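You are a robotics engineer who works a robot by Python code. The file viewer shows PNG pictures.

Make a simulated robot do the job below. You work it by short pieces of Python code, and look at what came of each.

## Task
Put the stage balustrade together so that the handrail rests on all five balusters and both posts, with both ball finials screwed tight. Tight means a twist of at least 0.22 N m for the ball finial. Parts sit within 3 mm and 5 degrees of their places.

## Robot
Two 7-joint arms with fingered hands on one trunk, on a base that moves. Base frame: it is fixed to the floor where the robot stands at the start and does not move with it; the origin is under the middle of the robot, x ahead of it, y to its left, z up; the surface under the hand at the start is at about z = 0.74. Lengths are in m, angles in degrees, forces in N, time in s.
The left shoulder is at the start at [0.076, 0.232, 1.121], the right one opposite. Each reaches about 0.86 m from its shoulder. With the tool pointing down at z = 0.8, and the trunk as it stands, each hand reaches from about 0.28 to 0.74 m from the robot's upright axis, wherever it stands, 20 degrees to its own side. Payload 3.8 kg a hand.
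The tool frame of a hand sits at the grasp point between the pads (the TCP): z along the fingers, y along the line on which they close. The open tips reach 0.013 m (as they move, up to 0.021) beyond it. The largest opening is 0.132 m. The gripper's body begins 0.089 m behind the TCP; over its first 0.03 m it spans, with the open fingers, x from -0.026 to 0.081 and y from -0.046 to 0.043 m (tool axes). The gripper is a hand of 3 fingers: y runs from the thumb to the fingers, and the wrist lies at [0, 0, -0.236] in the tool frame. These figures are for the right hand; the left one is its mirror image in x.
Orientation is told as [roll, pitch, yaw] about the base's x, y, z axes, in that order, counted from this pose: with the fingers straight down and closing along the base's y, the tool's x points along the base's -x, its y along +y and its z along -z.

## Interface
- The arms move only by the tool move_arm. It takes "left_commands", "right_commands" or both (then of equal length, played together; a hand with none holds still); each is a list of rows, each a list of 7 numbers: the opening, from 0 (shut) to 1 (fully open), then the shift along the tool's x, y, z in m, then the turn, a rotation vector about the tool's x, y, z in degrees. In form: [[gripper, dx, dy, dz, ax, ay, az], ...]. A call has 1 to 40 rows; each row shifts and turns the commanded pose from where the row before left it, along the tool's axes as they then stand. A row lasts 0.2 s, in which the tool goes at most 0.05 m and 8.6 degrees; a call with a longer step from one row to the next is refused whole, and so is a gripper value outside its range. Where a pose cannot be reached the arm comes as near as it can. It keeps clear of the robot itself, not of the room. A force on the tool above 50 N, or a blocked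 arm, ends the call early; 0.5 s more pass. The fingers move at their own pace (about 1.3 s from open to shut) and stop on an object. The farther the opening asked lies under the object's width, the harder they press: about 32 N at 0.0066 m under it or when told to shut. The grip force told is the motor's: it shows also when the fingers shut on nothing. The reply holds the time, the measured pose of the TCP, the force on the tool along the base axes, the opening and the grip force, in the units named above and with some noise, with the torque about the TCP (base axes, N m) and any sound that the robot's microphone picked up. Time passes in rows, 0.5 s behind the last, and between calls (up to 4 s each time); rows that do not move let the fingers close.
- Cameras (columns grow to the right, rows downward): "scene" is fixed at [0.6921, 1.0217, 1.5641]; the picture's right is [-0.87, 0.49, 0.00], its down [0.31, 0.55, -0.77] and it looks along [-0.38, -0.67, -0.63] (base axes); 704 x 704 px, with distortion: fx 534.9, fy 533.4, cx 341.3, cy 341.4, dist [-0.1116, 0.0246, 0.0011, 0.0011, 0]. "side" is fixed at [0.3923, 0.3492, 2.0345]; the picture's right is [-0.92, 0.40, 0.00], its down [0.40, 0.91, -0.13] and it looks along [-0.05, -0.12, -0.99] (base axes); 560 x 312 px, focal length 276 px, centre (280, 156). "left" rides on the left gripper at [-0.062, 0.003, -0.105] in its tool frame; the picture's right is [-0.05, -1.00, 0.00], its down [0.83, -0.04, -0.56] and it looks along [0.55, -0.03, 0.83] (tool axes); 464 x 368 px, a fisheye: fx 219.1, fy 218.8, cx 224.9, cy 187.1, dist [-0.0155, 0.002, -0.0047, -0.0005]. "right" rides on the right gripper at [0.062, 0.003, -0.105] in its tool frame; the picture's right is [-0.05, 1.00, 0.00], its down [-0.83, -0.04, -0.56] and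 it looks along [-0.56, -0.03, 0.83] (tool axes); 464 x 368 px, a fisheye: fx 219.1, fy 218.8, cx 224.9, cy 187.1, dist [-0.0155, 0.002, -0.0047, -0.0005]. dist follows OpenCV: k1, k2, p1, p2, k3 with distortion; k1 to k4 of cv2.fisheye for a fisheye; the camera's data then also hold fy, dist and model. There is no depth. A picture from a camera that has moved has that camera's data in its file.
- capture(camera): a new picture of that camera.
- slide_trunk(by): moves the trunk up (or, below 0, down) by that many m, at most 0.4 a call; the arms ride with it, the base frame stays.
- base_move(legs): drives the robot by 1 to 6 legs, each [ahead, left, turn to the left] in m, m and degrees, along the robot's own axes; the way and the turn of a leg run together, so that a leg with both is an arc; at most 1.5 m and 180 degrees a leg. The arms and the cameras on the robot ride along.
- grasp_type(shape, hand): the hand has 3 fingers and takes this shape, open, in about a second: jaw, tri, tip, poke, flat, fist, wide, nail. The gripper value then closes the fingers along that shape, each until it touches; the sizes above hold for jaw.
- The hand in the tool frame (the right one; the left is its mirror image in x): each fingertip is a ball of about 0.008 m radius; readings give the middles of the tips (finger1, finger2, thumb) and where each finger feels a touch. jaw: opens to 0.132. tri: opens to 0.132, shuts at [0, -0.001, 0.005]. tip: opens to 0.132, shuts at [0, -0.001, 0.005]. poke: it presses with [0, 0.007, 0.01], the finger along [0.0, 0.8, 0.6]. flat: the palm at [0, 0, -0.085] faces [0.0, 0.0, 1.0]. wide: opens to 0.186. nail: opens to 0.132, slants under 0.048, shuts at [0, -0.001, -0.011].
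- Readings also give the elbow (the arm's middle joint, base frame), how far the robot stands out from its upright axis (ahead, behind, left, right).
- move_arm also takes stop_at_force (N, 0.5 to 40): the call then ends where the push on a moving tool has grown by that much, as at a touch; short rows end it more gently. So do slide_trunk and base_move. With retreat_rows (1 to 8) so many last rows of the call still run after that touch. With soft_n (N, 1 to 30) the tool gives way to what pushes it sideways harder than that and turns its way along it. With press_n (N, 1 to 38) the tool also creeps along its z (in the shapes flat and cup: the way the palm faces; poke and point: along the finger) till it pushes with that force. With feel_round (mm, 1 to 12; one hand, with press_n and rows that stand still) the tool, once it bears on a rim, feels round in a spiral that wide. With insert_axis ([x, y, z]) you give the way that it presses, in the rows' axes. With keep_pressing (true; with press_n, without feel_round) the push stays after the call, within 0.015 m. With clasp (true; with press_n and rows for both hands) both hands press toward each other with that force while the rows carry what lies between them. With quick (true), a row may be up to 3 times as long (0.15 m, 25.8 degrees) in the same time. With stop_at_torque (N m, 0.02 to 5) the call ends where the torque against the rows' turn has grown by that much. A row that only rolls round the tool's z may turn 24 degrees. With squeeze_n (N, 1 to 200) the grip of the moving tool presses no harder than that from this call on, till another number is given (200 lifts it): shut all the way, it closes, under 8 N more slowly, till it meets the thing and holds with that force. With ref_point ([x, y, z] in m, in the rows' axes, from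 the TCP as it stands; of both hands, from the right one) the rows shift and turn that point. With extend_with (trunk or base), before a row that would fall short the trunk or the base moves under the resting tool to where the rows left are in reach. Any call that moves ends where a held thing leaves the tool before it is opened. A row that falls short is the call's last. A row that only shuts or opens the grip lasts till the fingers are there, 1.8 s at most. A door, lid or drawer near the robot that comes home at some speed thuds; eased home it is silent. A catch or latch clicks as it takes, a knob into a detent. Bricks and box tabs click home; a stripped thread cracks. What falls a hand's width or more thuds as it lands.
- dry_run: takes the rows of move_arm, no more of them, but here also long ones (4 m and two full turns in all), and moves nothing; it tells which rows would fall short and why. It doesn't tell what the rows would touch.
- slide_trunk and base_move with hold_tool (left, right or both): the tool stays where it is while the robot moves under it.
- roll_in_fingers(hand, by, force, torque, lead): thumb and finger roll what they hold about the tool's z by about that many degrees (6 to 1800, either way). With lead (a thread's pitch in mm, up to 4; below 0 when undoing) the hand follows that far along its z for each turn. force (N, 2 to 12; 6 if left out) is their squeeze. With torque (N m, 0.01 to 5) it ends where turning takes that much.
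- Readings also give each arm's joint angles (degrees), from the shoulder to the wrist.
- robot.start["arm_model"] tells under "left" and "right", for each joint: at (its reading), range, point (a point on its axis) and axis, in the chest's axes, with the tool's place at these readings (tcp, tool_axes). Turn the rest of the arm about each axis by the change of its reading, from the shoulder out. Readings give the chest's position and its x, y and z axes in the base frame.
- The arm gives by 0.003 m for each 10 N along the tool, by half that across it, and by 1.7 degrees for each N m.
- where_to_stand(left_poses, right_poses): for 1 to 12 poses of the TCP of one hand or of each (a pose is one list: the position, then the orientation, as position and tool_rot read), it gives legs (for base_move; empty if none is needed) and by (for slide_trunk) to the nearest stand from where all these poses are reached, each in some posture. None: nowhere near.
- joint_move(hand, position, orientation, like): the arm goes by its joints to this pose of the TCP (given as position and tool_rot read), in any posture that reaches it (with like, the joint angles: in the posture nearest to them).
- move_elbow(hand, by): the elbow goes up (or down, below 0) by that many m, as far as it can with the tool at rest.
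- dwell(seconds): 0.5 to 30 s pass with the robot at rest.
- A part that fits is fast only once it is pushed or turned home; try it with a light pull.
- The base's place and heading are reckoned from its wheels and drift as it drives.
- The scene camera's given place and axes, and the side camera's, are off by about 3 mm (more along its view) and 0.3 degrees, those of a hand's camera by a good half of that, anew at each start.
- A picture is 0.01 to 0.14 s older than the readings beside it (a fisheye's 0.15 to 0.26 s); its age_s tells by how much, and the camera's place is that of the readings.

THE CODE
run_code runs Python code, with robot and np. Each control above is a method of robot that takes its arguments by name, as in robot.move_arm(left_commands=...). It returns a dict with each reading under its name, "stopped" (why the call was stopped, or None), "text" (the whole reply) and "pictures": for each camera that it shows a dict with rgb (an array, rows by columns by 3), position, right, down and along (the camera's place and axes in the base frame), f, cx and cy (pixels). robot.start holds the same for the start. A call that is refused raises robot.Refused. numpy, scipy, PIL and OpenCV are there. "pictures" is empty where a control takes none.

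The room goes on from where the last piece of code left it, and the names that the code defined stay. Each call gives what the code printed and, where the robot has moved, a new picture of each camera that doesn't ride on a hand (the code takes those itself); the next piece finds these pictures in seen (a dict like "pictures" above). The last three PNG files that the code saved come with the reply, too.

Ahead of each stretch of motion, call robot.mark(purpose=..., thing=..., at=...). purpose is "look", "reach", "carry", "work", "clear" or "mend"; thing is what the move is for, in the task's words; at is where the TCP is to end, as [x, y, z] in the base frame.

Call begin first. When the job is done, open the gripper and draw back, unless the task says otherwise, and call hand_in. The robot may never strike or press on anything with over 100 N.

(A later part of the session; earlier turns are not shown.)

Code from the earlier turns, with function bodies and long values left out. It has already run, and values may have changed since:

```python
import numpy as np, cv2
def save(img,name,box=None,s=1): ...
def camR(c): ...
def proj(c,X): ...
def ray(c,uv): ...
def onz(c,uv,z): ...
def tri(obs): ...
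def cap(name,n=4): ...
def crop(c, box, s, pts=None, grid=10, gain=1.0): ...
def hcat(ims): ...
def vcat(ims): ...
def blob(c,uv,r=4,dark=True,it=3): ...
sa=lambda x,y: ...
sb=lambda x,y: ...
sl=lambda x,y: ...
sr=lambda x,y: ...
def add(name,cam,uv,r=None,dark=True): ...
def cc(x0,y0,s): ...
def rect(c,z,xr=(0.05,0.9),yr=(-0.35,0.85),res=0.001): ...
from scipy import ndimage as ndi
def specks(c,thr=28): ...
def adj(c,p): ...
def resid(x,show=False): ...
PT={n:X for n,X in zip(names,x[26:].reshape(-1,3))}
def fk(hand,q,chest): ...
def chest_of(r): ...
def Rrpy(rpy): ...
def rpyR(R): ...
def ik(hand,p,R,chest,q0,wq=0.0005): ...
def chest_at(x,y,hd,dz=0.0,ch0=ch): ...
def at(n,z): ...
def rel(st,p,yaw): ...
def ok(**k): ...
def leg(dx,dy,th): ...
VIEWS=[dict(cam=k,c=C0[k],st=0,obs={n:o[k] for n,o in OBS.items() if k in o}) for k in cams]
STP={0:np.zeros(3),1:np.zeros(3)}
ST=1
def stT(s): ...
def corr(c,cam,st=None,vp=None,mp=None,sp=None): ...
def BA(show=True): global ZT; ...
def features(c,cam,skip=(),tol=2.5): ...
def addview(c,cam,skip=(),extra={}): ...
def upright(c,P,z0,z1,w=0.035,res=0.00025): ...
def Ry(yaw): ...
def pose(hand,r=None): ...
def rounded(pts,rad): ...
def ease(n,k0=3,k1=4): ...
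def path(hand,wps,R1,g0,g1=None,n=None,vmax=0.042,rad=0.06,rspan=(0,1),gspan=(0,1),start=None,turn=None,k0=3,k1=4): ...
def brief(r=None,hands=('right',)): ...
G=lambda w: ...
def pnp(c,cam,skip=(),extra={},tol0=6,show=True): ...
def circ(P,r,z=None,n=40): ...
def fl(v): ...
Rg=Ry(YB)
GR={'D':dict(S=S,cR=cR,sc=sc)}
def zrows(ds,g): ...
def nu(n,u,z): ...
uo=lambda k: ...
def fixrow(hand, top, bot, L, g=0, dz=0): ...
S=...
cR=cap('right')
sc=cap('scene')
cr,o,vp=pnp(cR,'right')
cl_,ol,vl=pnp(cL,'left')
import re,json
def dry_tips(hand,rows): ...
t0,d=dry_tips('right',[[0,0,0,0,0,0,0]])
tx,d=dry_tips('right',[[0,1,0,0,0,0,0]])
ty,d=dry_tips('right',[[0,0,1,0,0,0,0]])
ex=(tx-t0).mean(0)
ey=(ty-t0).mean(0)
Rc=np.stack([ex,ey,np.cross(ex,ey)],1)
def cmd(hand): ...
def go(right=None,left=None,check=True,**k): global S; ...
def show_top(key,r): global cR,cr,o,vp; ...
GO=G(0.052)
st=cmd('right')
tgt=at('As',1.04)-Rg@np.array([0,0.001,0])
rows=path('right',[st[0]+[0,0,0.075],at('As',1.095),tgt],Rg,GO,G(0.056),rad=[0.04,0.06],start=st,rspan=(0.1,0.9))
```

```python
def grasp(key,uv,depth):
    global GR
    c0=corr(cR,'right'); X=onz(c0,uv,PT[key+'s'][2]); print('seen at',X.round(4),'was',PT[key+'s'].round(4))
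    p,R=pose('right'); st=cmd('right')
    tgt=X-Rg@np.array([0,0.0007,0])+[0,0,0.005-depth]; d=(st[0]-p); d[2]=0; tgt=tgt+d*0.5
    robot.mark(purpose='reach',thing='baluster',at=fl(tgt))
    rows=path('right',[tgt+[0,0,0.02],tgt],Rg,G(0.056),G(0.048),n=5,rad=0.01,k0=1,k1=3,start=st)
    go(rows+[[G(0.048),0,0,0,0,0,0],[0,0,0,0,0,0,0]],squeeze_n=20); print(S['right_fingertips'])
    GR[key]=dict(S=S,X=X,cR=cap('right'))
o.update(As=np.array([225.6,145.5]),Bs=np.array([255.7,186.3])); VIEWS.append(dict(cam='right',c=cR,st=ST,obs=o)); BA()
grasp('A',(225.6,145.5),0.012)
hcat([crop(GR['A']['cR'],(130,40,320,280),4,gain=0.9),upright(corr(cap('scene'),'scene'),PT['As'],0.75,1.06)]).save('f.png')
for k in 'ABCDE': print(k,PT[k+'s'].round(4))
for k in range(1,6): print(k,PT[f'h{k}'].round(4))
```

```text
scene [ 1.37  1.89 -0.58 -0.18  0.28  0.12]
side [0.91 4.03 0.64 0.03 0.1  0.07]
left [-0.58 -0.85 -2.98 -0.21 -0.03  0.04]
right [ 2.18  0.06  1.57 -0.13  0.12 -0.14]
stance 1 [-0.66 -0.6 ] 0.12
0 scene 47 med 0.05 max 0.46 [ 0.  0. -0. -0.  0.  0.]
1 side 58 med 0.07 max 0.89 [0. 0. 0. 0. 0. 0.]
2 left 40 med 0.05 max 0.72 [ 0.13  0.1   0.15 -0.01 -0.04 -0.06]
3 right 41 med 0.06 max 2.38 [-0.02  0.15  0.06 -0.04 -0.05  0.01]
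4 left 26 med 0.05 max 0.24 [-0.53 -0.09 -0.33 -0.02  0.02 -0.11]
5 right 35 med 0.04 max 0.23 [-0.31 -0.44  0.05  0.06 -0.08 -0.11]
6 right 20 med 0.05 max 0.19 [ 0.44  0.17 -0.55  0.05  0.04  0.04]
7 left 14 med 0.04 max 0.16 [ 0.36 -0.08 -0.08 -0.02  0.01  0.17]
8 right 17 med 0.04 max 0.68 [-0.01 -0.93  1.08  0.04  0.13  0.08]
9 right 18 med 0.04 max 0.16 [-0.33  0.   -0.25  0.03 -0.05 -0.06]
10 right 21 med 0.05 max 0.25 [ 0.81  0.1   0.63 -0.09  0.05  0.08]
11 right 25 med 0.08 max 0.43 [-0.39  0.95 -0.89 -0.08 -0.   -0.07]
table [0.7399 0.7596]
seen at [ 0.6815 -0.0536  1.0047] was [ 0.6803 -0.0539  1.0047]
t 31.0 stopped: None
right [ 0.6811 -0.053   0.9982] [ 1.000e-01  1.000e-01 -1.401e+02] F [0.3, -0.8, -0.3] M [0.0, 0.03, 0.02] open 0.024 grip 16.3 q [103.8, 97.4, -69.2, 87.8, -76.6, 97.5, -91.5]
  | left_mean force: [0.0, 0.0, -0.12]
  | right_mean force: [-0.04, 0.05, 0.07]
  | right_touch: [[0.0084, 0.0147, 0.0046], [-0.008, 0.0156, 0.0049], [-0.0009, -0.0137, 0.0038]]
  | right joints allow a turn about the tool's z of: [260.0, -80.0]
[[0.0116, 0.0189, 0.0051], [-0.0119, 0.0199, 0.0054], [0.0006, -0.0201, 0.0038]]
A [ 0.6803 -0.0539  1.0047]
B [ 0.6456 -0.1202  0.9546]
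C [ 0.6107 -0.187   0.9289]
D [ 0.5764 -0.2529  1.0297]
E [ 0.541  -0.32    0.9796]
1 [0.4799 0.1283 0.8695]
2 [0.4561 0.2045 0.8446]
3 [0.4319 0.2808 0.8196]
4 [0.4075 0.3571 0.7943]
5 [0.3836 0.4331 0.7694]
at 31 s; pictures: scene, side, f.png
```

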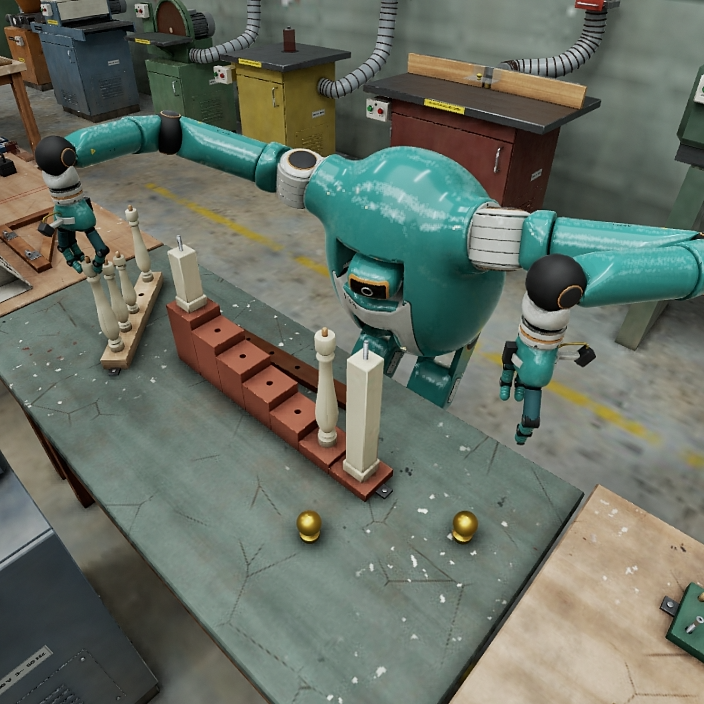

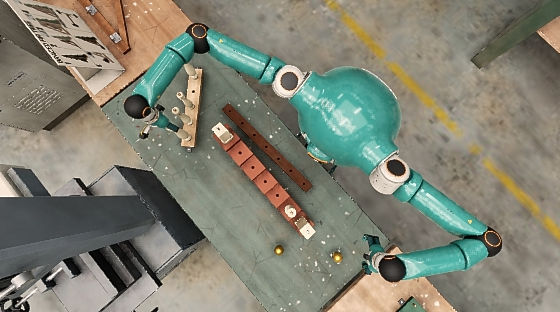

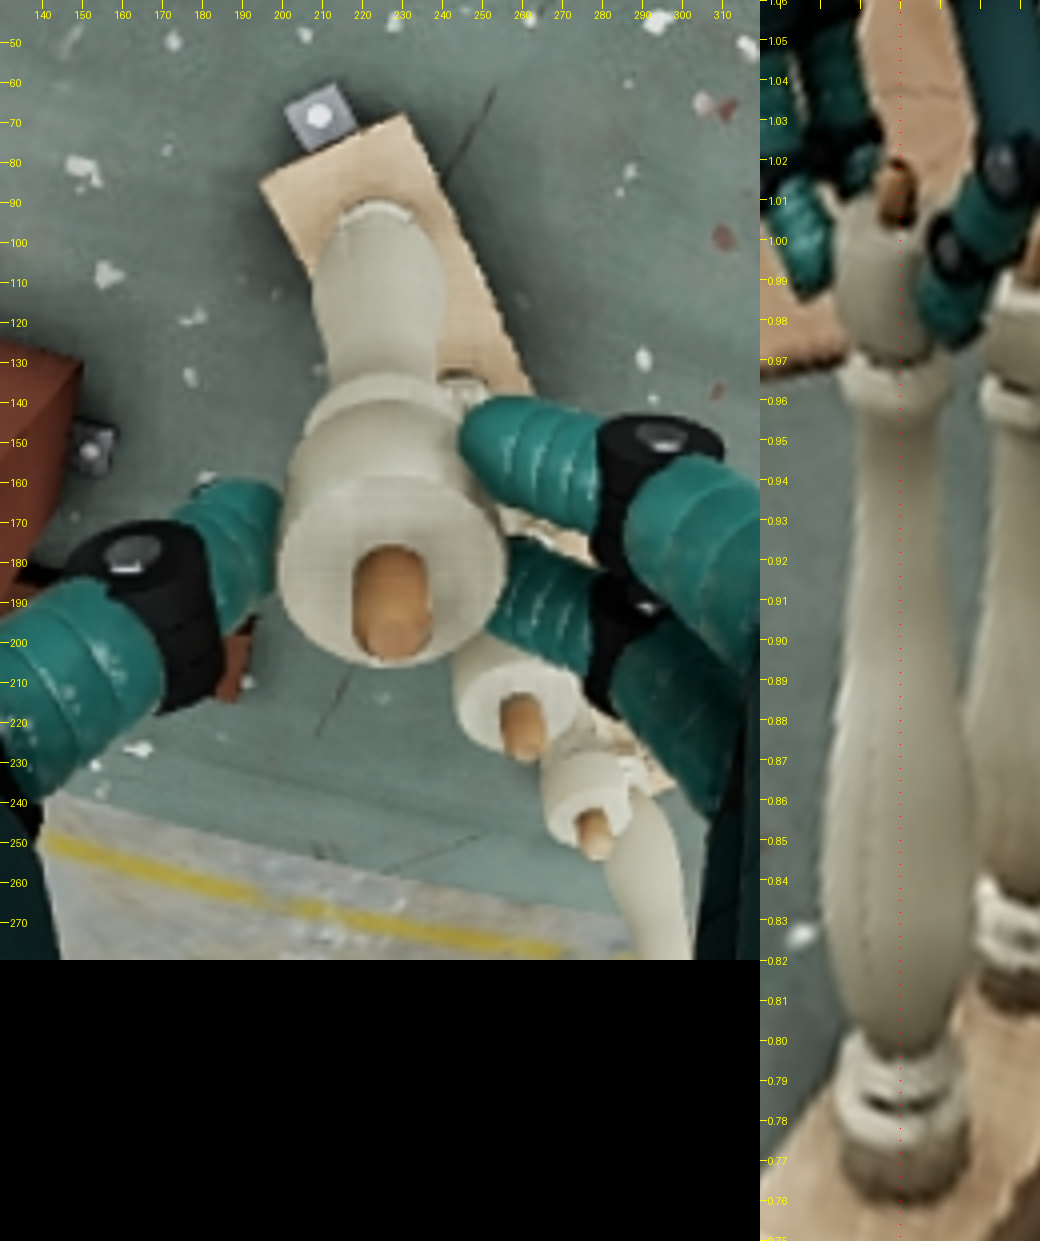

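```python
def centre(c,P,z0,z1,r0,r1,res=0.0002):
    d=c['position']-P; d[2]=0; d/=np.linalg.norm(d); e=np.array([-d[1],d[0],0])
    a=np.arange(-0.035,0.035,res); A,Z=np.meshgrid(a,np.linspace(z0,z1,12))
    X=np.array([P[0],P[1],0])+A[...,None]*e+Z[...,None]*np.array([0,0,1.])
    uv=proj(c,X.reshape(-1,3)).reshape(*A.shape,2).astype(np.float32)
    im=cv2.remap(c['rgb'].astype(np.float32),uv[...,0],uv[...,1],cv2.INTER_CUBIC).mean(0)
    g=np.linalg.norm(ndi.gaussian_filter1d(im,4,axis=0,order=1),axis=1)
    L=(a>-r1)&(a<-r0); R_=(a>r0)&(a<r1); l=a[L][g[L].argmax()]; r=a[R_][g[R_].argmax()]
    return round((l+r)*500,1),round((r-l)*500,1)
def look_hole(h,lift):
    global cR,cr,cl_,sc,o
    cR=cap('right'); sc=corr(cap('scene'),'scene'); cL=cap('left'); P=PT[h]
    cr,o,vp=pnp(cR,'right',skip=(h,)); cl_,ol,vl=pnp(cL,'left',skip=(h,))
    L=1.03-P[2]; zb=P[2]+lift
    for nm,c in(('scene',sc),('left',cl_)):
        d=c['position']-P; d[2]=0; d/=np.linalg.norm(d)
        print(nm,'e',np.round([-d[1],d[0]],3),'collar',centre(c,P,zb+0.002,zb+0.012,0.009,0.023),'belly',centre(c,P,zb+0.24*L,zb+0.3*L,0.011,0.027),'shaft',centre(c,P,zb+0.6*L,zb+0.66*L,0.005,0.018),'head',centre(c,P,zb+L-0.008,zb+L-0.002,0.008,0.02))
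    uv=proj(cr,P)[0]
    pts=np.vstack([circ(P,0.0165,zb+0.004,24),circ(P,0.0145,zb+L,24)])
    hcat([crop(cr,(uv[0]-45,uv[1]-30,uv[0]+45,uv[1]+130),8,gain=0.9,pts=proj(cr,pts)),upright(sc,P,P[2]-0.03,1.09),upright(cl_,P,P[2]-0.03,1.09)]).save('f.png')
def carry(key,h,mid,rad):
    st=cmd('right'); z0=pose('right')[0][2]; zs=z0+PT[h][2]-0.7695
    tgt=at(h,zs+0.024)+[-0.0015,0.001,0]
    robot.mark(purpose='carry',thing='baluster',at=fl(at(h,zs)))
    up=zrows([-0.003,-0.007,-0.012],0); p1=st[0]-st[1][:,2]*0.022
    rows=path('right',[p1+[0,0,0.04]]+mid+[tgt+[0,0,0.028],tgt],Rg,0,rad=[0.035]+rad+[0.022],start=(p1,st[1]),k0=2.5,k1=6)
    go(up+rows+zrows([0,0],0)); GR[key]['zs']=zs; print('seat z',zs,'elbow',S['right_elbow'])
    look_hole(h,pose('right')[0][2]-zs)
carry('A','h4',[nu(0.60,-0.12,1.075),nu(0.595,uo('h4')-0.01,1.078)],[0.08,0.08])
```

```text
t 35.9 stopped: None
right [0.4074 0.3578 1.0458] [ 1.000e-01  1.000e-01 -1.401e+02] F [-0.8, -0.2, -1.2] M [0.04, -0.01, 0.02] open 0.0239 grip 20.1 q [131.2, 42.9, -69.4, 104.1, -66.4, 96.5, -15.1]
  | left_mean force: [-0.11, -0.4, 0.0]
  | right_mean force: [0.08, -0.14, -1.05]
  | right_touch: [[0.0086, 0.0137, 0.0046], [-0.0077, 0.0154, 0.0054], [-0.0002, -0.0141, 0.0037]]
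  | right joints allow a turn about the tool's z of: [210.0, -160.0]
seat z 1.0229559272677249 elbow [0.5043, 0.0812, 1.2354]
right n 20 med 0.07 vp [ 1.27  1.44  0.48  0.2  -0.05  0.05]
left n 16 med 0.07 vp [-0.49 -0.69  0.32 -0.22  0.17 -0.15]
scene e [-0.92   0.392] collar (np.float64(1.3), np.float64(16.1)) belly (np.float64(1.8), np.float64(19.6)) shaft (np.float64(0.3), np.float64(12.1)) head (np.float64(-0.1), np.float64(15.7))
left e [-0.791 -0.612] collar (np.float64(2.8), np.float64(14.8)) belly (np.float64(-0.7), np.float64(16.1)) shaft (np.float64(-1.0), np.float64(15.2)) head (np.float64(-5.8), np.float64(14.0))
at 36 s; pictures: scene, side, f.png
```

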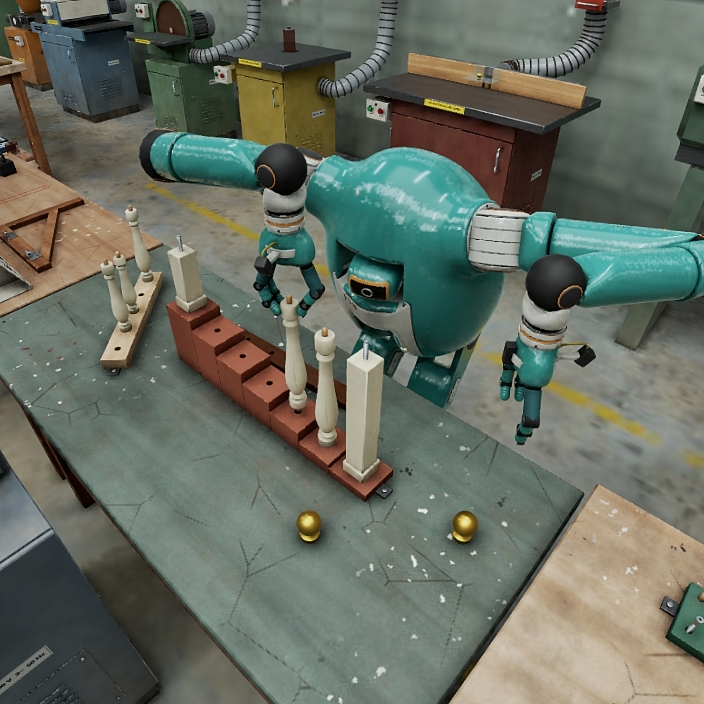

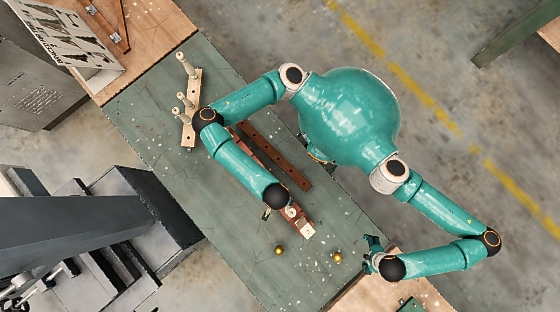

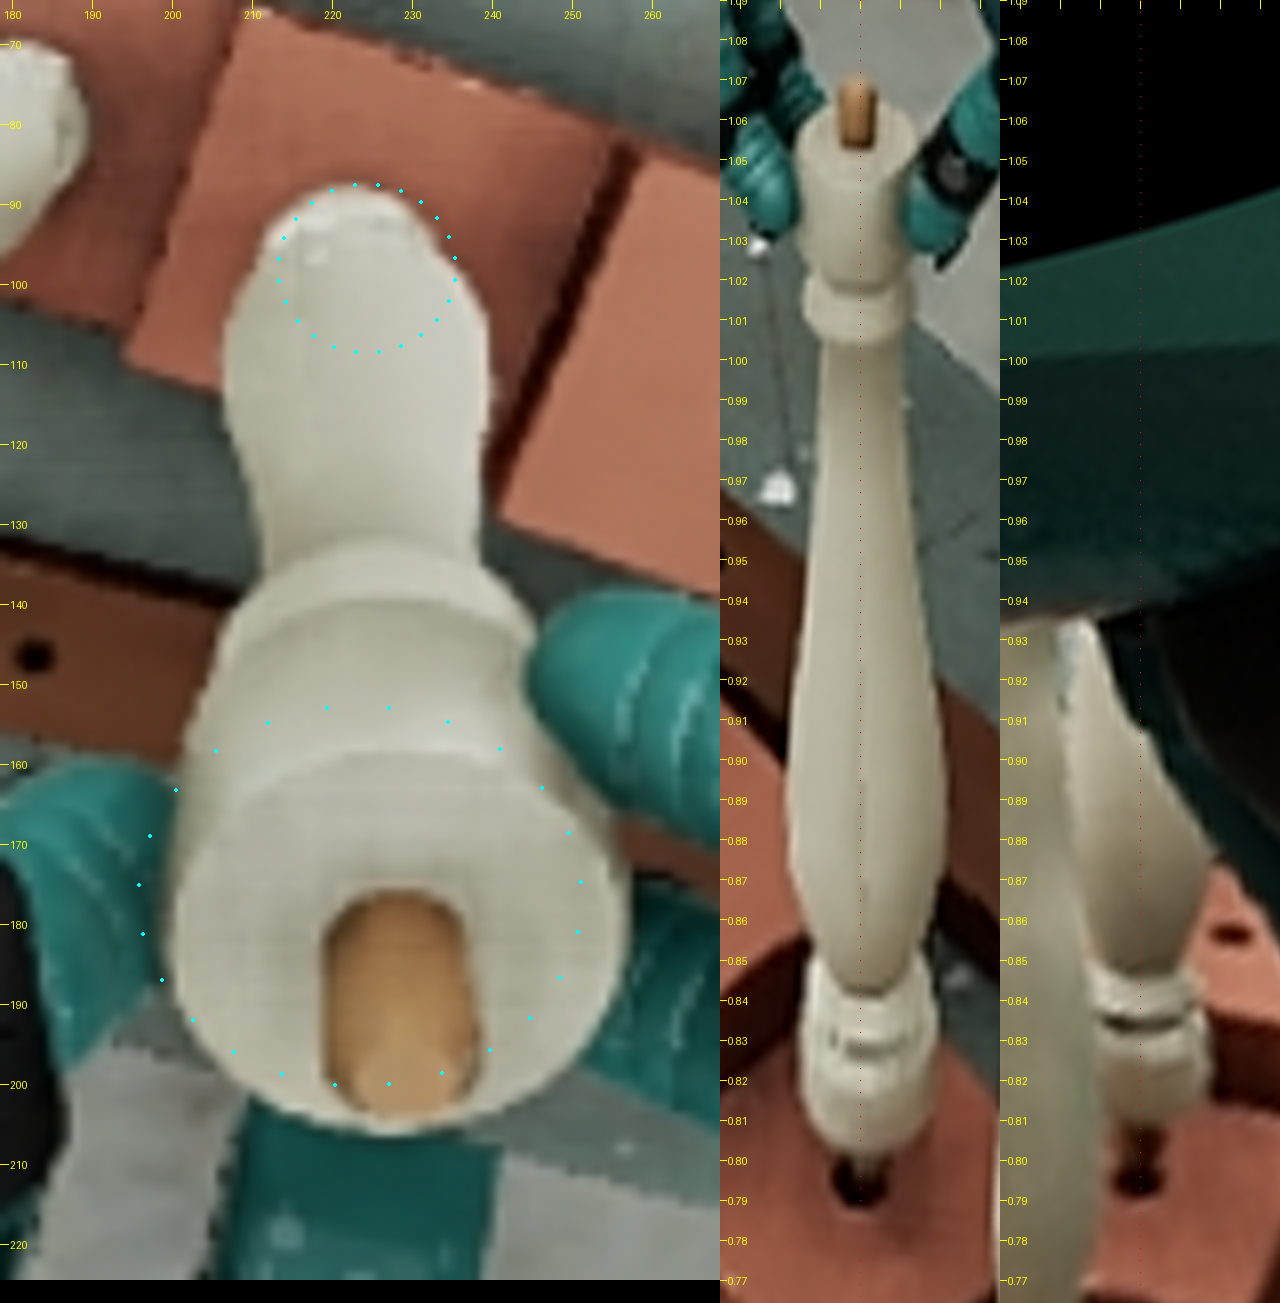

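```python
def insert(key,h,top,bot):
    L=1.03-PT[h][2]+0.01; rest=pose('right')[0][2]-GR[key]['zs']+0.004
    r0=fixrow('right',top,bot,L,dz=-0.002); half=[0]+[v/2 for v in r0[1:]]
    w=np.array([1,2,2,3,3,3,3,3,2,2,1.5,1.5]); 
    go([half,half]+zrows(w/w.sum()*(rest-0.002),0),stop_at_force=4,check=False)
    dz=pose('right')[0][2]-GR[key]['zs']; print('above seat',round(dz*1000,1)); return dz
def next_pick(key,mid,rad,r):
    st=cmd('right')
    robot.mark(purpose='clear',thing='baluster',at=fl(st[0]+[0,0,0.06]))
    go([[G(0.048),0,0,0,0,0,0]],check=False)
    tgt=at(key+'s',PT[key+'s'][2]+0.033)-Rg@np.array([0,0.001,0])
    robot.mark(purpose='reach',thing='next baluster',at=fl(tgt))
    rows=path('right',[st[0]+[0,0,0.075]]+mid+[tgt+[0,0,0.05],tgt],Rg,G(0.048),G(0.056),rad=[0.04]+rad+[0.04],start=st,rspan=(0.1,0.9),gspan=(0.3,0.8))
    go(rows+zrows([0],G(0.056))); print(S['right_elbow'])
    return show_top(key,r)
dz=insert('A','h4',(0.3,-1.0),(-2.2,1.4))
if abs(dz)<0.003:
    im=next_pick('E',[[0.44,0.0,1.10]],[0.2],0.0135)
    sc=corr(cap('scene'),'scene')
    hcat([im,upright(sc,PT['h4'],0.74,1.06)]).save('f.png')
else: look_hole('h4',dz)
```

```text
t 38.0 stopped: stopped in row 8 (right hand): the force on the tool changed by as much as was asked; the commanded pose now lies on the row's line, as far along as the tool got
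right [0.4053 0.3581 1.0394] [ 9.000e-01 -1.000e-01 -1.401e+02] F [0.2, -0.8, 0.6] M [0.03, 0.03, -0.01] open 0.0246 grip 20.1 q [130.9, 42.1, -70.1, 104.1, -67.1, 96.5, -14.6]
  | right_touch: [[0.0084, 0.0132, 0.005], [-0.008, 0.015, 0.0054], [-0.0009, -0.014, 0.0038]]
  | right joints allow a turn about the tool's z of: [210.0, -160.0]
  | stopped in row 8 (right hand): the force on the tool changed by as much as was asked; the commanded pose now lies on the row's line, as far along as the tool got
above seat 16.4
right n 17 med 0.06 vp [ 1.12  0.3   0.42  0.09 -0.07  0.05]
left n 16 med 0.08 vp [-0.11 -0.87  0.57 -0.23  0.13 -0.14]
scene e [-0.92   0.392] collar (np.float64(1.0), np.float64(16.4)) belly (np.float64(1.4), np.float64(19.4)) shaft (np.float64(1.0), np.float64(11.8)) head (np.float64(1.4), np.float64(15.4))
left e [-0.791 -0.611] collar (np.float64(4.2), np.float64(14.8)) belly (np.float64(4.2), np.float64(20.8)) shaft (np.float64(2.3), np.float64(12.9)) head (np.float64(0.1), np.float64(19.9))
at 38 s; pictures: scene, side, f.png
```

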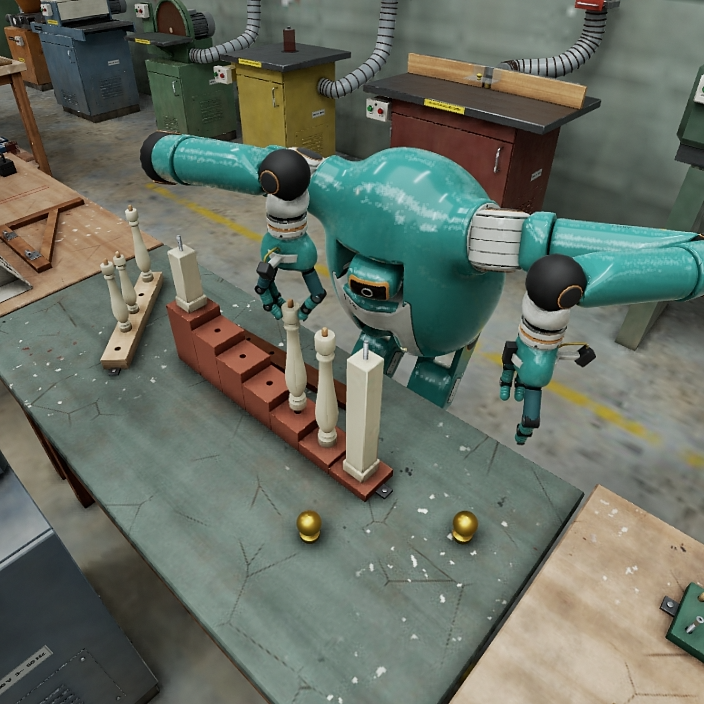

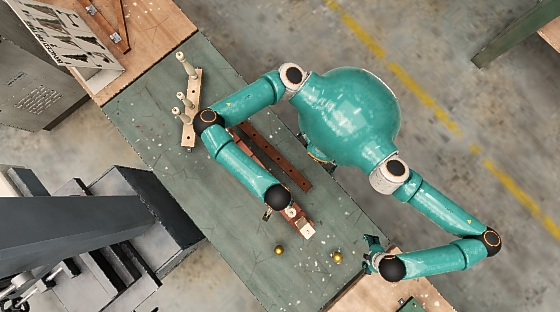

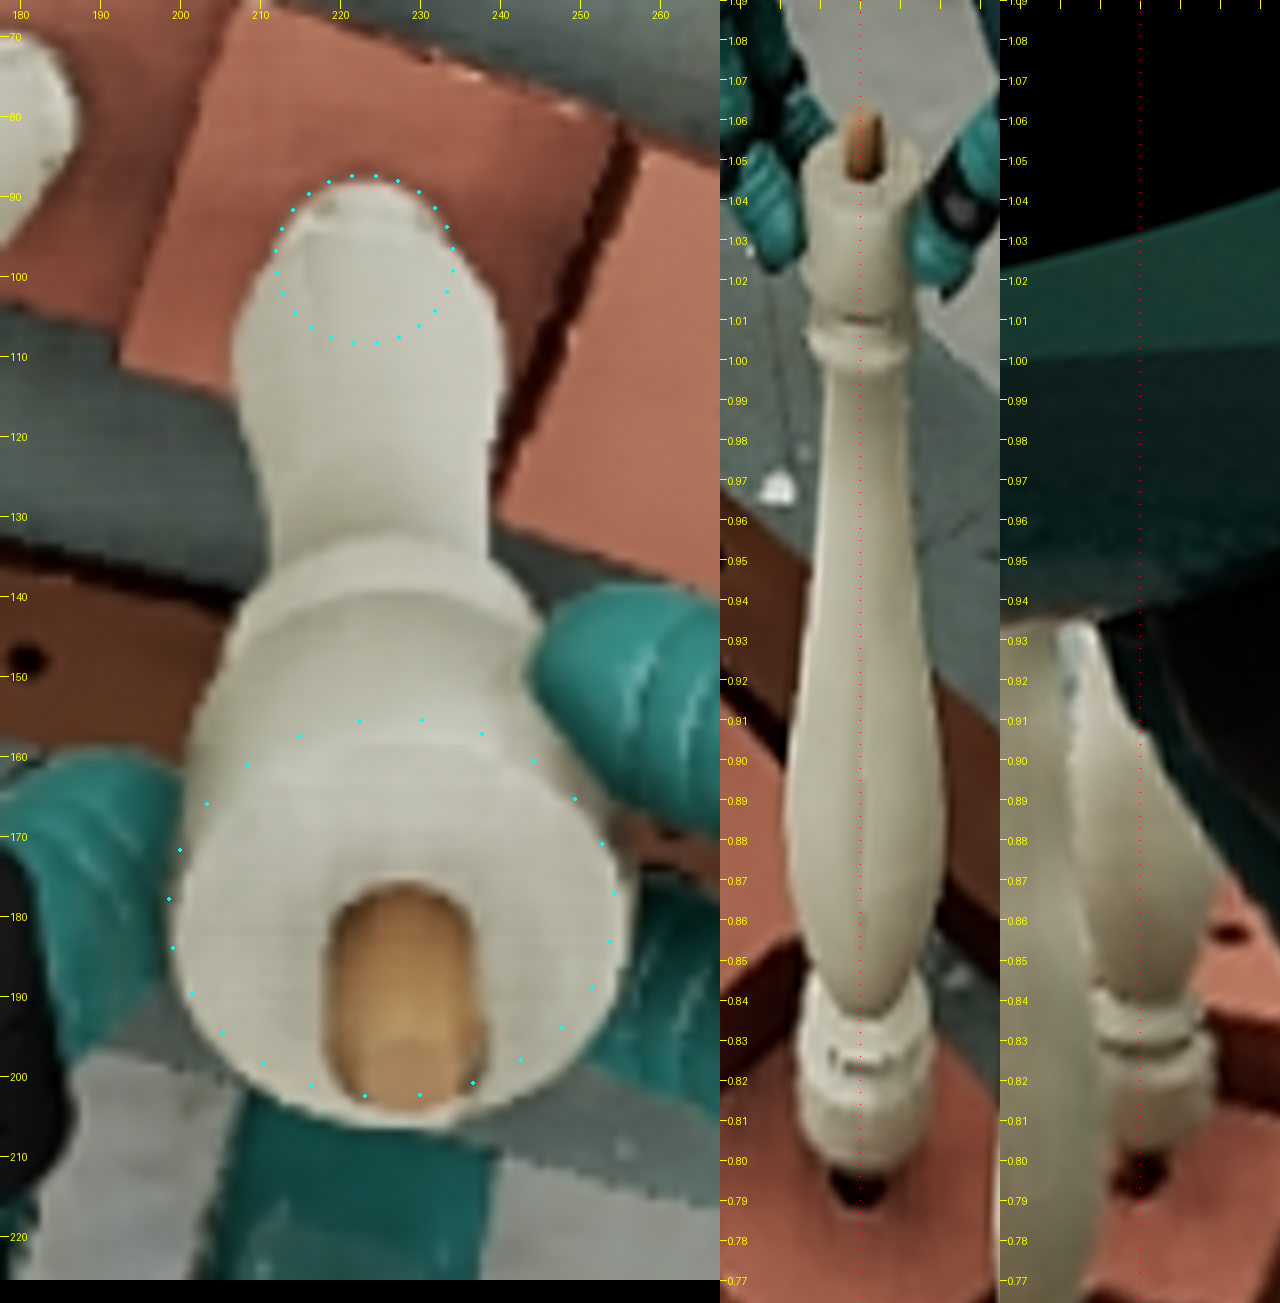

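```python
robot.mark(purpose='mend',thing='second baluster',at=fl(at('h4',1.023)))
p,R=pose('right')
go([[0,*map(float,R.T@np.array([0.0003,0.0003,0.002])),0,0,0],[0,*map(float,R.T@np.array([0.0012,0.001,0.0])),0,0,0]]+zrows([0,0],0),check=False)
look_hole('h4',pose('right')[0][2]-GR['A']['zs'])
```

```text
t 38.9 stopped: None
right [0.4072 0.3594 1.0412] [ 9.000e-01 -1.000e-01 -1.401e+02] F [-0.7, -0.1, -1.0] M [0.0, 0.01, 0.03] open 0.0246 grip 20.3 q [131.1, 42.1, -70.0, 103.6, -67.0, 96.8, -15.1]
  | left_mean force: [0.68, 0.23, 0.12]
  | right_mean force: [0.17, -0.04, -1.14]
  | right_touch: [[0.0094, 0.0138, 0.0053], [-0.0078, 0.0156, 0.0058], [-0.0018, -0.0143, 0.0041]]
  | right joints allow a turn about the tool's z of: [210.0, -160.0]
right n 18 med 0.05 vp [ 0.83  0.45  1.93 -0.02  0.04 -0.05]
left n 15 med 0.04 vp [ 0.5  -1.08 -0.16 -0.28  0.02 -0.14]
scene e [-0.92   0.392] collar (np.float64(-1.4), np.float64(16.4)) belly (np.float64(-0.9), np.float64(19.9)) shaft (np.float64(-0.7), np.float64(11.9)) head (np.float64(-1.1), np.float64(15.1))
left e [-0.792 -0.61 ] collar (np.float64(3.2), np.float64(12.2)) belly (np.float64(6.4), np.float64(18.6)) shaft (np.float64(-1.3), np.float64(11.3)) head (np.float64(0.1), np.float64(19.9))
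at 39 s; pictures: scene, side, f.png
```

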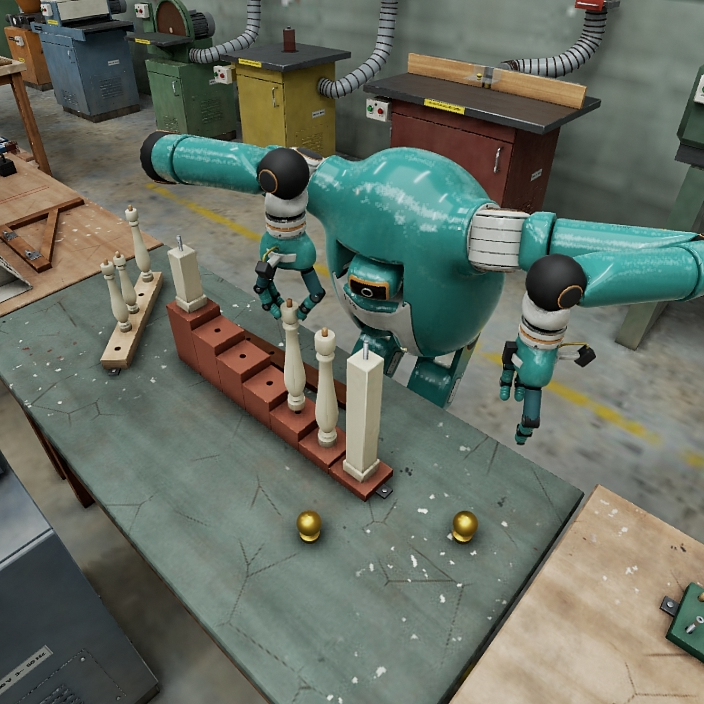

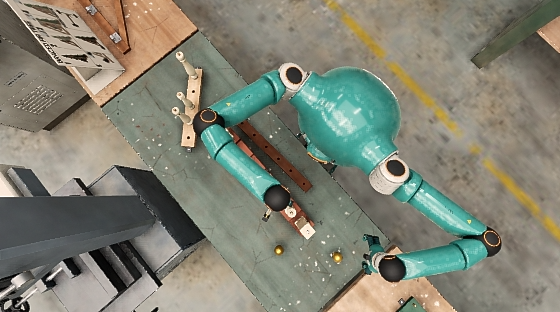

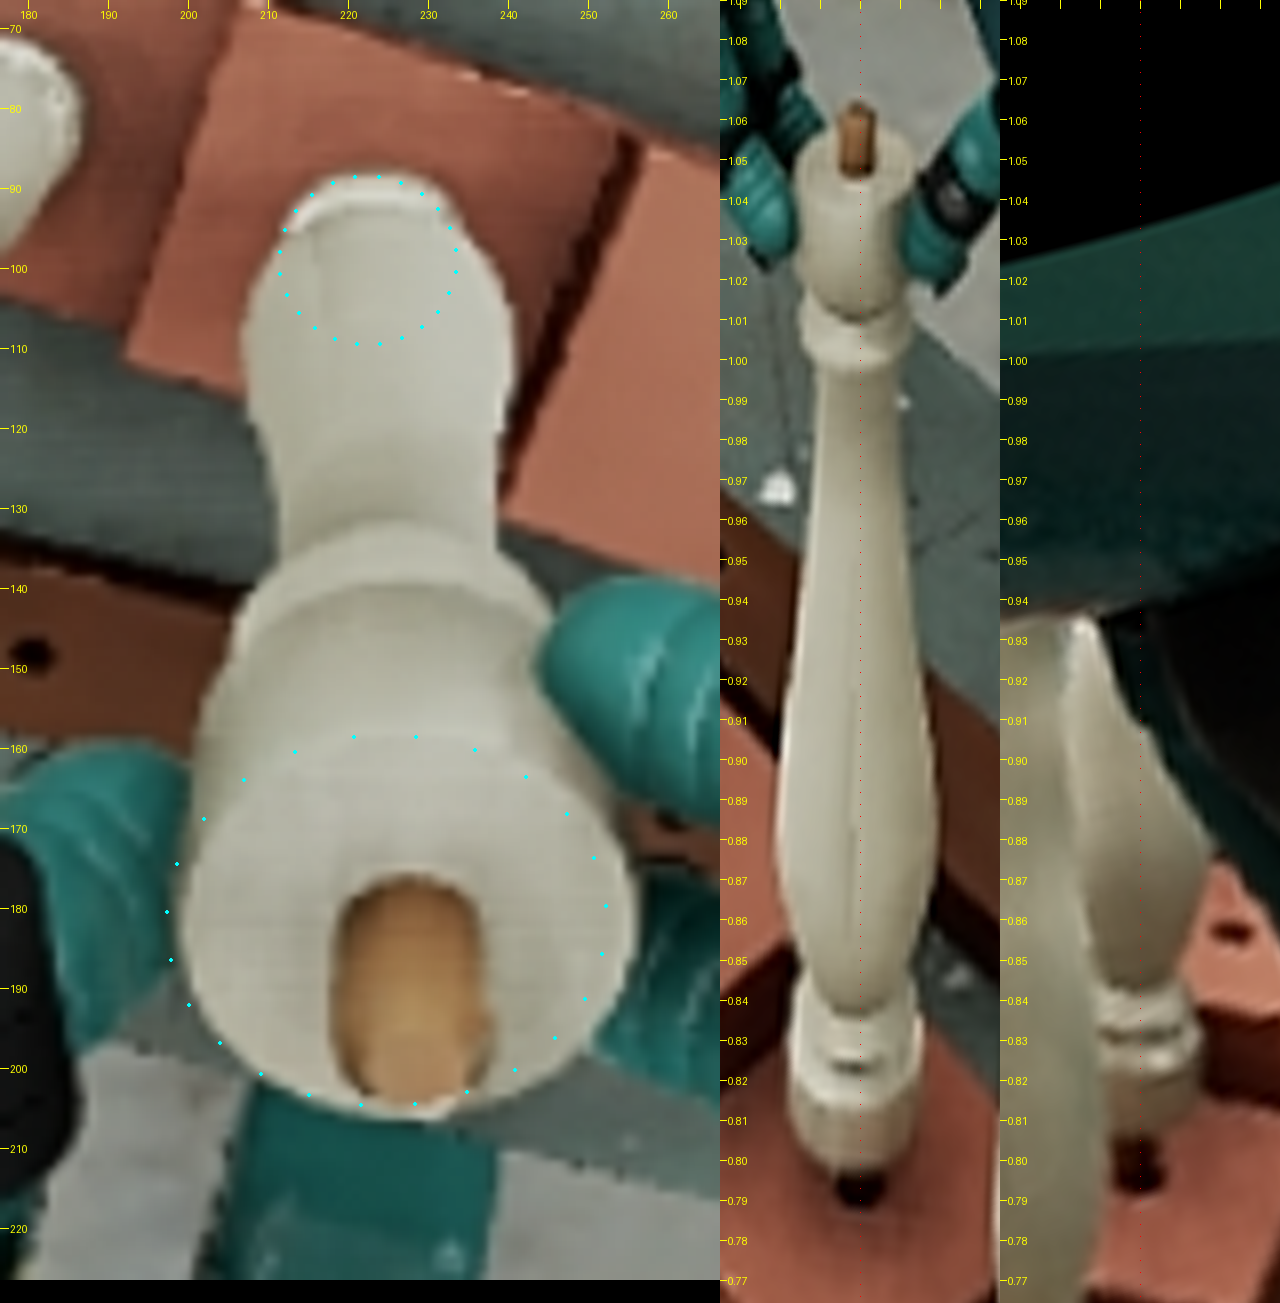

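```python
print(cl_['position'].round(4),S['left_position'],S['chest position'],S['robot x, y, heading'])
robot.mark(purpose='carry',thing='second baluster',at=fl(at('h4',1.023)))
p,R=pose('right')
go([[0,*map(float,R.T@np.array([-0.0007,0.0003,-0.0005])),0,0,0]]+zrows([0.001,0.002,0.003,0.003,0.003,0.003,0.003,0.002,0.002],0),stop_at_force=4,check=False)
dz=pose('right')[0][2]-GR['A']['zs']; print(dz)
if abs(dz)<0.003:
    im=next_pick('E',[[0.44,0.0,1.10]],[0.2],0.0135)
    sc=corr(cap('scene'),'scene')
    hcat([im,upright(sc,PT['h4'],0.74,1.06)]).save('f.png')
else: look_hole('h4',dz)
print(S['left_position'],S['chest position'],S['robot x, y, heading'])
```

```text
[0.1328 0.7137 1.075 ] [0.1887, 0.68, 0.9697] [0.0836, 0.2146, 1.0994] [0.0508, 0.2005, 21.9]
t 41.6 stopped: stopped in row 10 (right hand): the force on the tool changed by as much as was asked; the commanded pose now lies on the row's line, as far along as the tool got
right [0.4061 0.3611 1.0212] [ 9.000e-01 -1.000e-01 -1.401e+02] F [0.5, -0.1, 1.5] M [0.04, -0.01, 0.03] open 0.0247 grip 20.1 q [129.3, 41.8, -70.9, 105.2, -68.9, 95.2, -14.2]
  | right_touch: [[0.0091, 0.0145, 0.0045], [-0.0078, 0.0151, 0.0049], [-0.0006, -0.0143, 0.003]]
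  | right joints allow a turn about the tool's z of: [210.0, -160.0]
  | stopped in row 10 (right hand): the force on the tool changed by as much as was asked; the commanded pose now lies on the row's line, as far along as the tool got
-0.0017559272677247773
t 42.7 stopped: None
right [0.4061 0.3611 1.0212] [ 9.000e-01 -1.000e-01 -1.401e+02] F [0.6, 0.9, 0.5] M [0.02, 0.01, 0.01] open 0.0477 grip 0.0 q [129.3, 41.8, -70.9, 105.3, -68.9, 95.2, -14.2]
  | left_mean force: [-0.22, -0.44, 0.0]
  | right_mean force: [-0.03, 0.1, 0.26]
  | right joints allow a turn about the tool's z of: [210.0, -160.0]
t 47.6 stopped: None
right [ 0.5399 -0.3197  1.0133] [-1.000e-01  0.000e+00 -1.402e+02] F [-0.6, 0.6, 0.2] M [0.02, 0.02, 0.01] open 0.0557 grip 0.0 q [104.8, 134.9, -83.0, 87.9, -71.4, 95.9, -130.0]
  | right joints allow a turn about the tool's z of: [310.0, -40.0]
[0.2474, -0.2906, 1.2115]
right n 14 med 0.03 vp [-0.29  1.87 -0.87  0.13 -0.14  0.01]
[0.1887, 0.68, 0.9696] [0.0829, 0.214, 1.0992] [0.0508, 0.2005, 21.9]
at 48 s; pictures: scene, side, f.png
```

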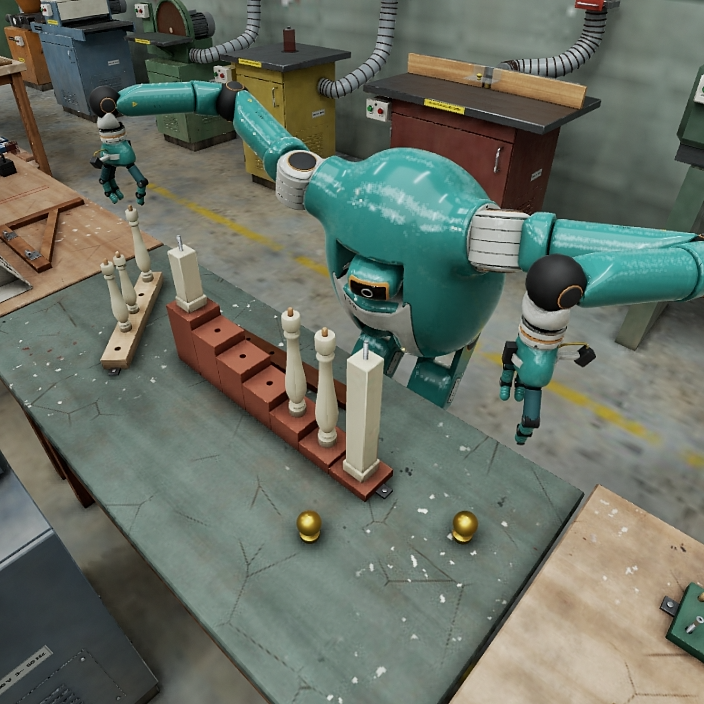

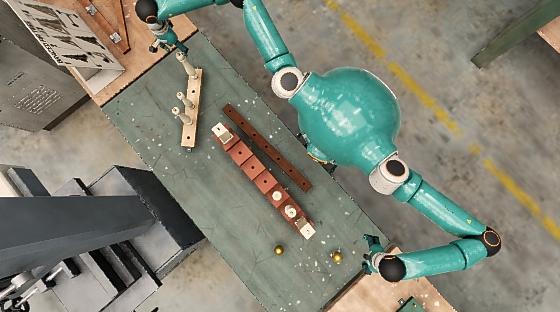

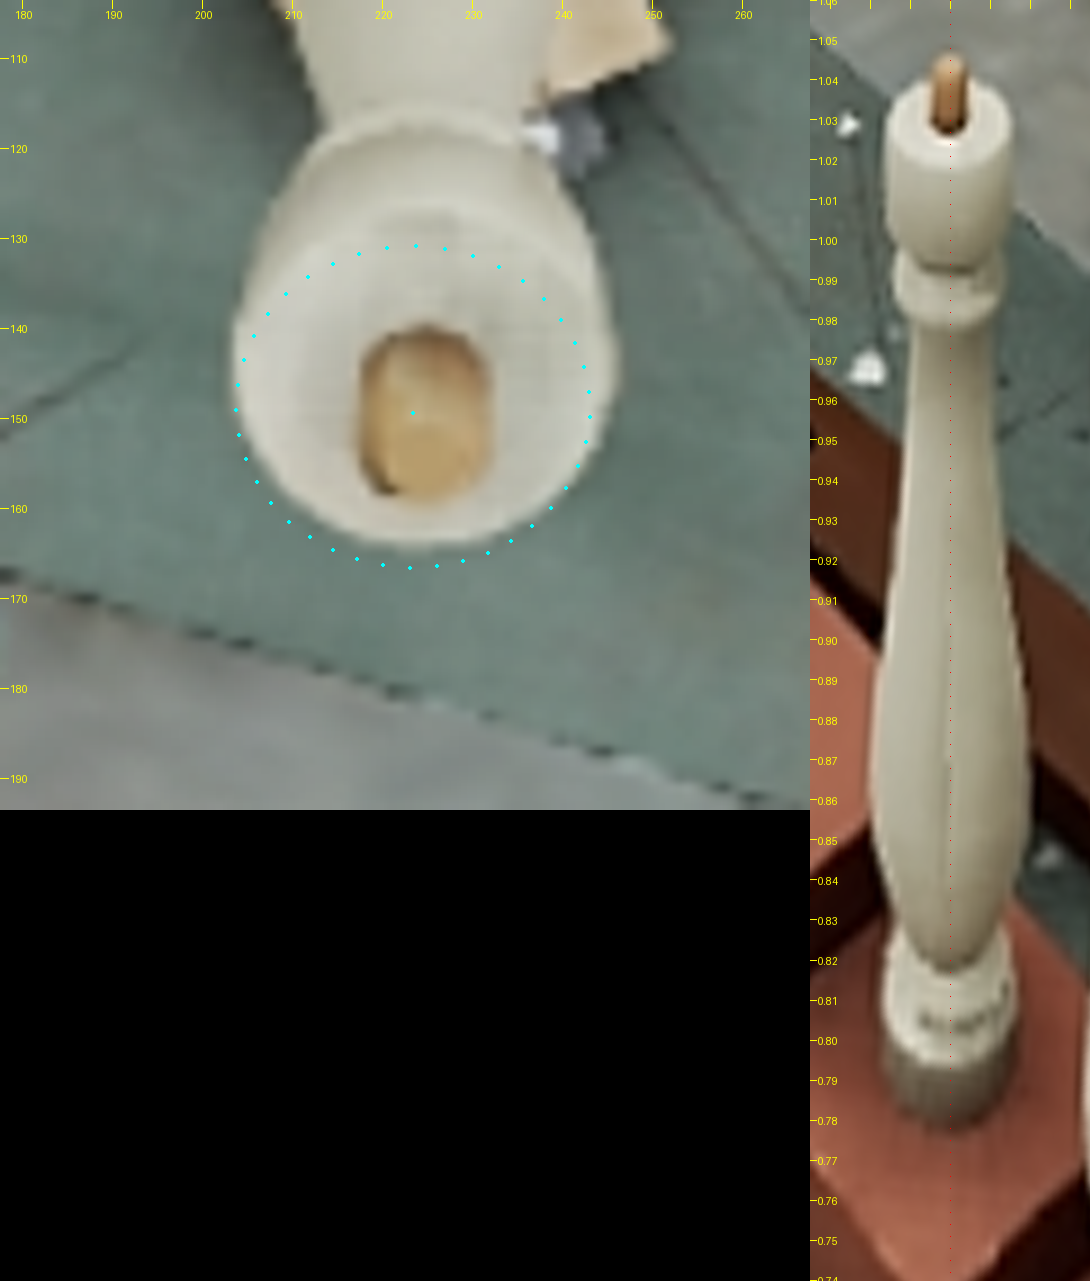

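```python
grasp('E',(224.7,146.0),0.011)
assert 0.015<S['right_opening']<0.03
carry('E','h3',[nu(0.40,-0.28,1.065),nu(0.40,uo('h3')-0.02,1.078)],[0.1,0.08])
```

```text
seen at [ 0.5436 -0.3192  0.9796] was [ 0.541  -0.32    0.9796]
t 50.6 stopped: None
right [ 0.5426 -0.3184  0.9731] [-1.000e-01  0.000e+00 -1.402e+02] F [-0.1, 0.0, -0.1] M [-0.02, -0.02, 0.05] open 0.0221 grip 20.6 q [105.7, 134.9, -89.9, 90.6, -71.8, 89.1, -129.3]
  | left_mean force: [-0.02, -0.21, -0.05]
  | right_mean force: [-0.17, 0.16, 0.21]
  | right_touch: [[0.0089, 0.0129, 0.0047], [-0.0083, 0.0153, 0.0051], [-0.0006, -0.0136, 0.0039]]
  | right joints allow a turn about the tool's z of: [310.0, -40.0]
[[0.012, 0.017, 0.005], [-0.0117, 0.0192, 0.0051], [-0.0001, -0.0181, 0.0032]]
t 56.1 stopped: None
right [0.4303 0.2826 1.0471] [-1.000e-01  0.000e+00 -1.402e+02] F [-0.3, 0.3, -0.9] M [0.01, 0.01, 0.02] open 0.0219 grip 20.2 q [125.0, 55.8, -63.6, 114.7, -65.5, 99.8, -17.1]
  | left_mean force: [0.42, 0.16, 0.4]
  | right_mean force: [-0.07, -0.03, -0.8]
  | right_touch: [[0.0087, 0.0138, 0.0051], [-0.0082, 0.0139, 0.0047], [-0.0005, -0.013, 0.0035]]
  | right joints allow a turn about the tool's z of: [200.0, -160.0]
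seat z 1.0231625886994222 elbow [0.5182, 0.0046, 1.2199]
right n 19 med 0.06 vp [ 1.02  1.13  1.35  0.11 -0.09  0.09]
left n 16 med 0.07 vp [-0.5  -0.71  0.31 -0.23  0.17 -0.14]
scene e [-0.944  0.33 ] collar (np.float64(3.8), np.float64(16.4)) belly (np.float64(2.9), np.float64(18.5)) shaft (np.float64(1.6), np.float64(11.2)) head (np.float64(0.7), np.float64(13.9))
left e [-0.822 -0.57 ] collar (np.float64(5.5), np.float64(14.9)) belly (np.float64(-2.8), np.float64(15.8)) shaft (np.float64(-0.2), np.float64(11.6)) head (np.float64(-5.8), np.float64(14.0))
at 56 s; pictures: scene, side, f.png
```

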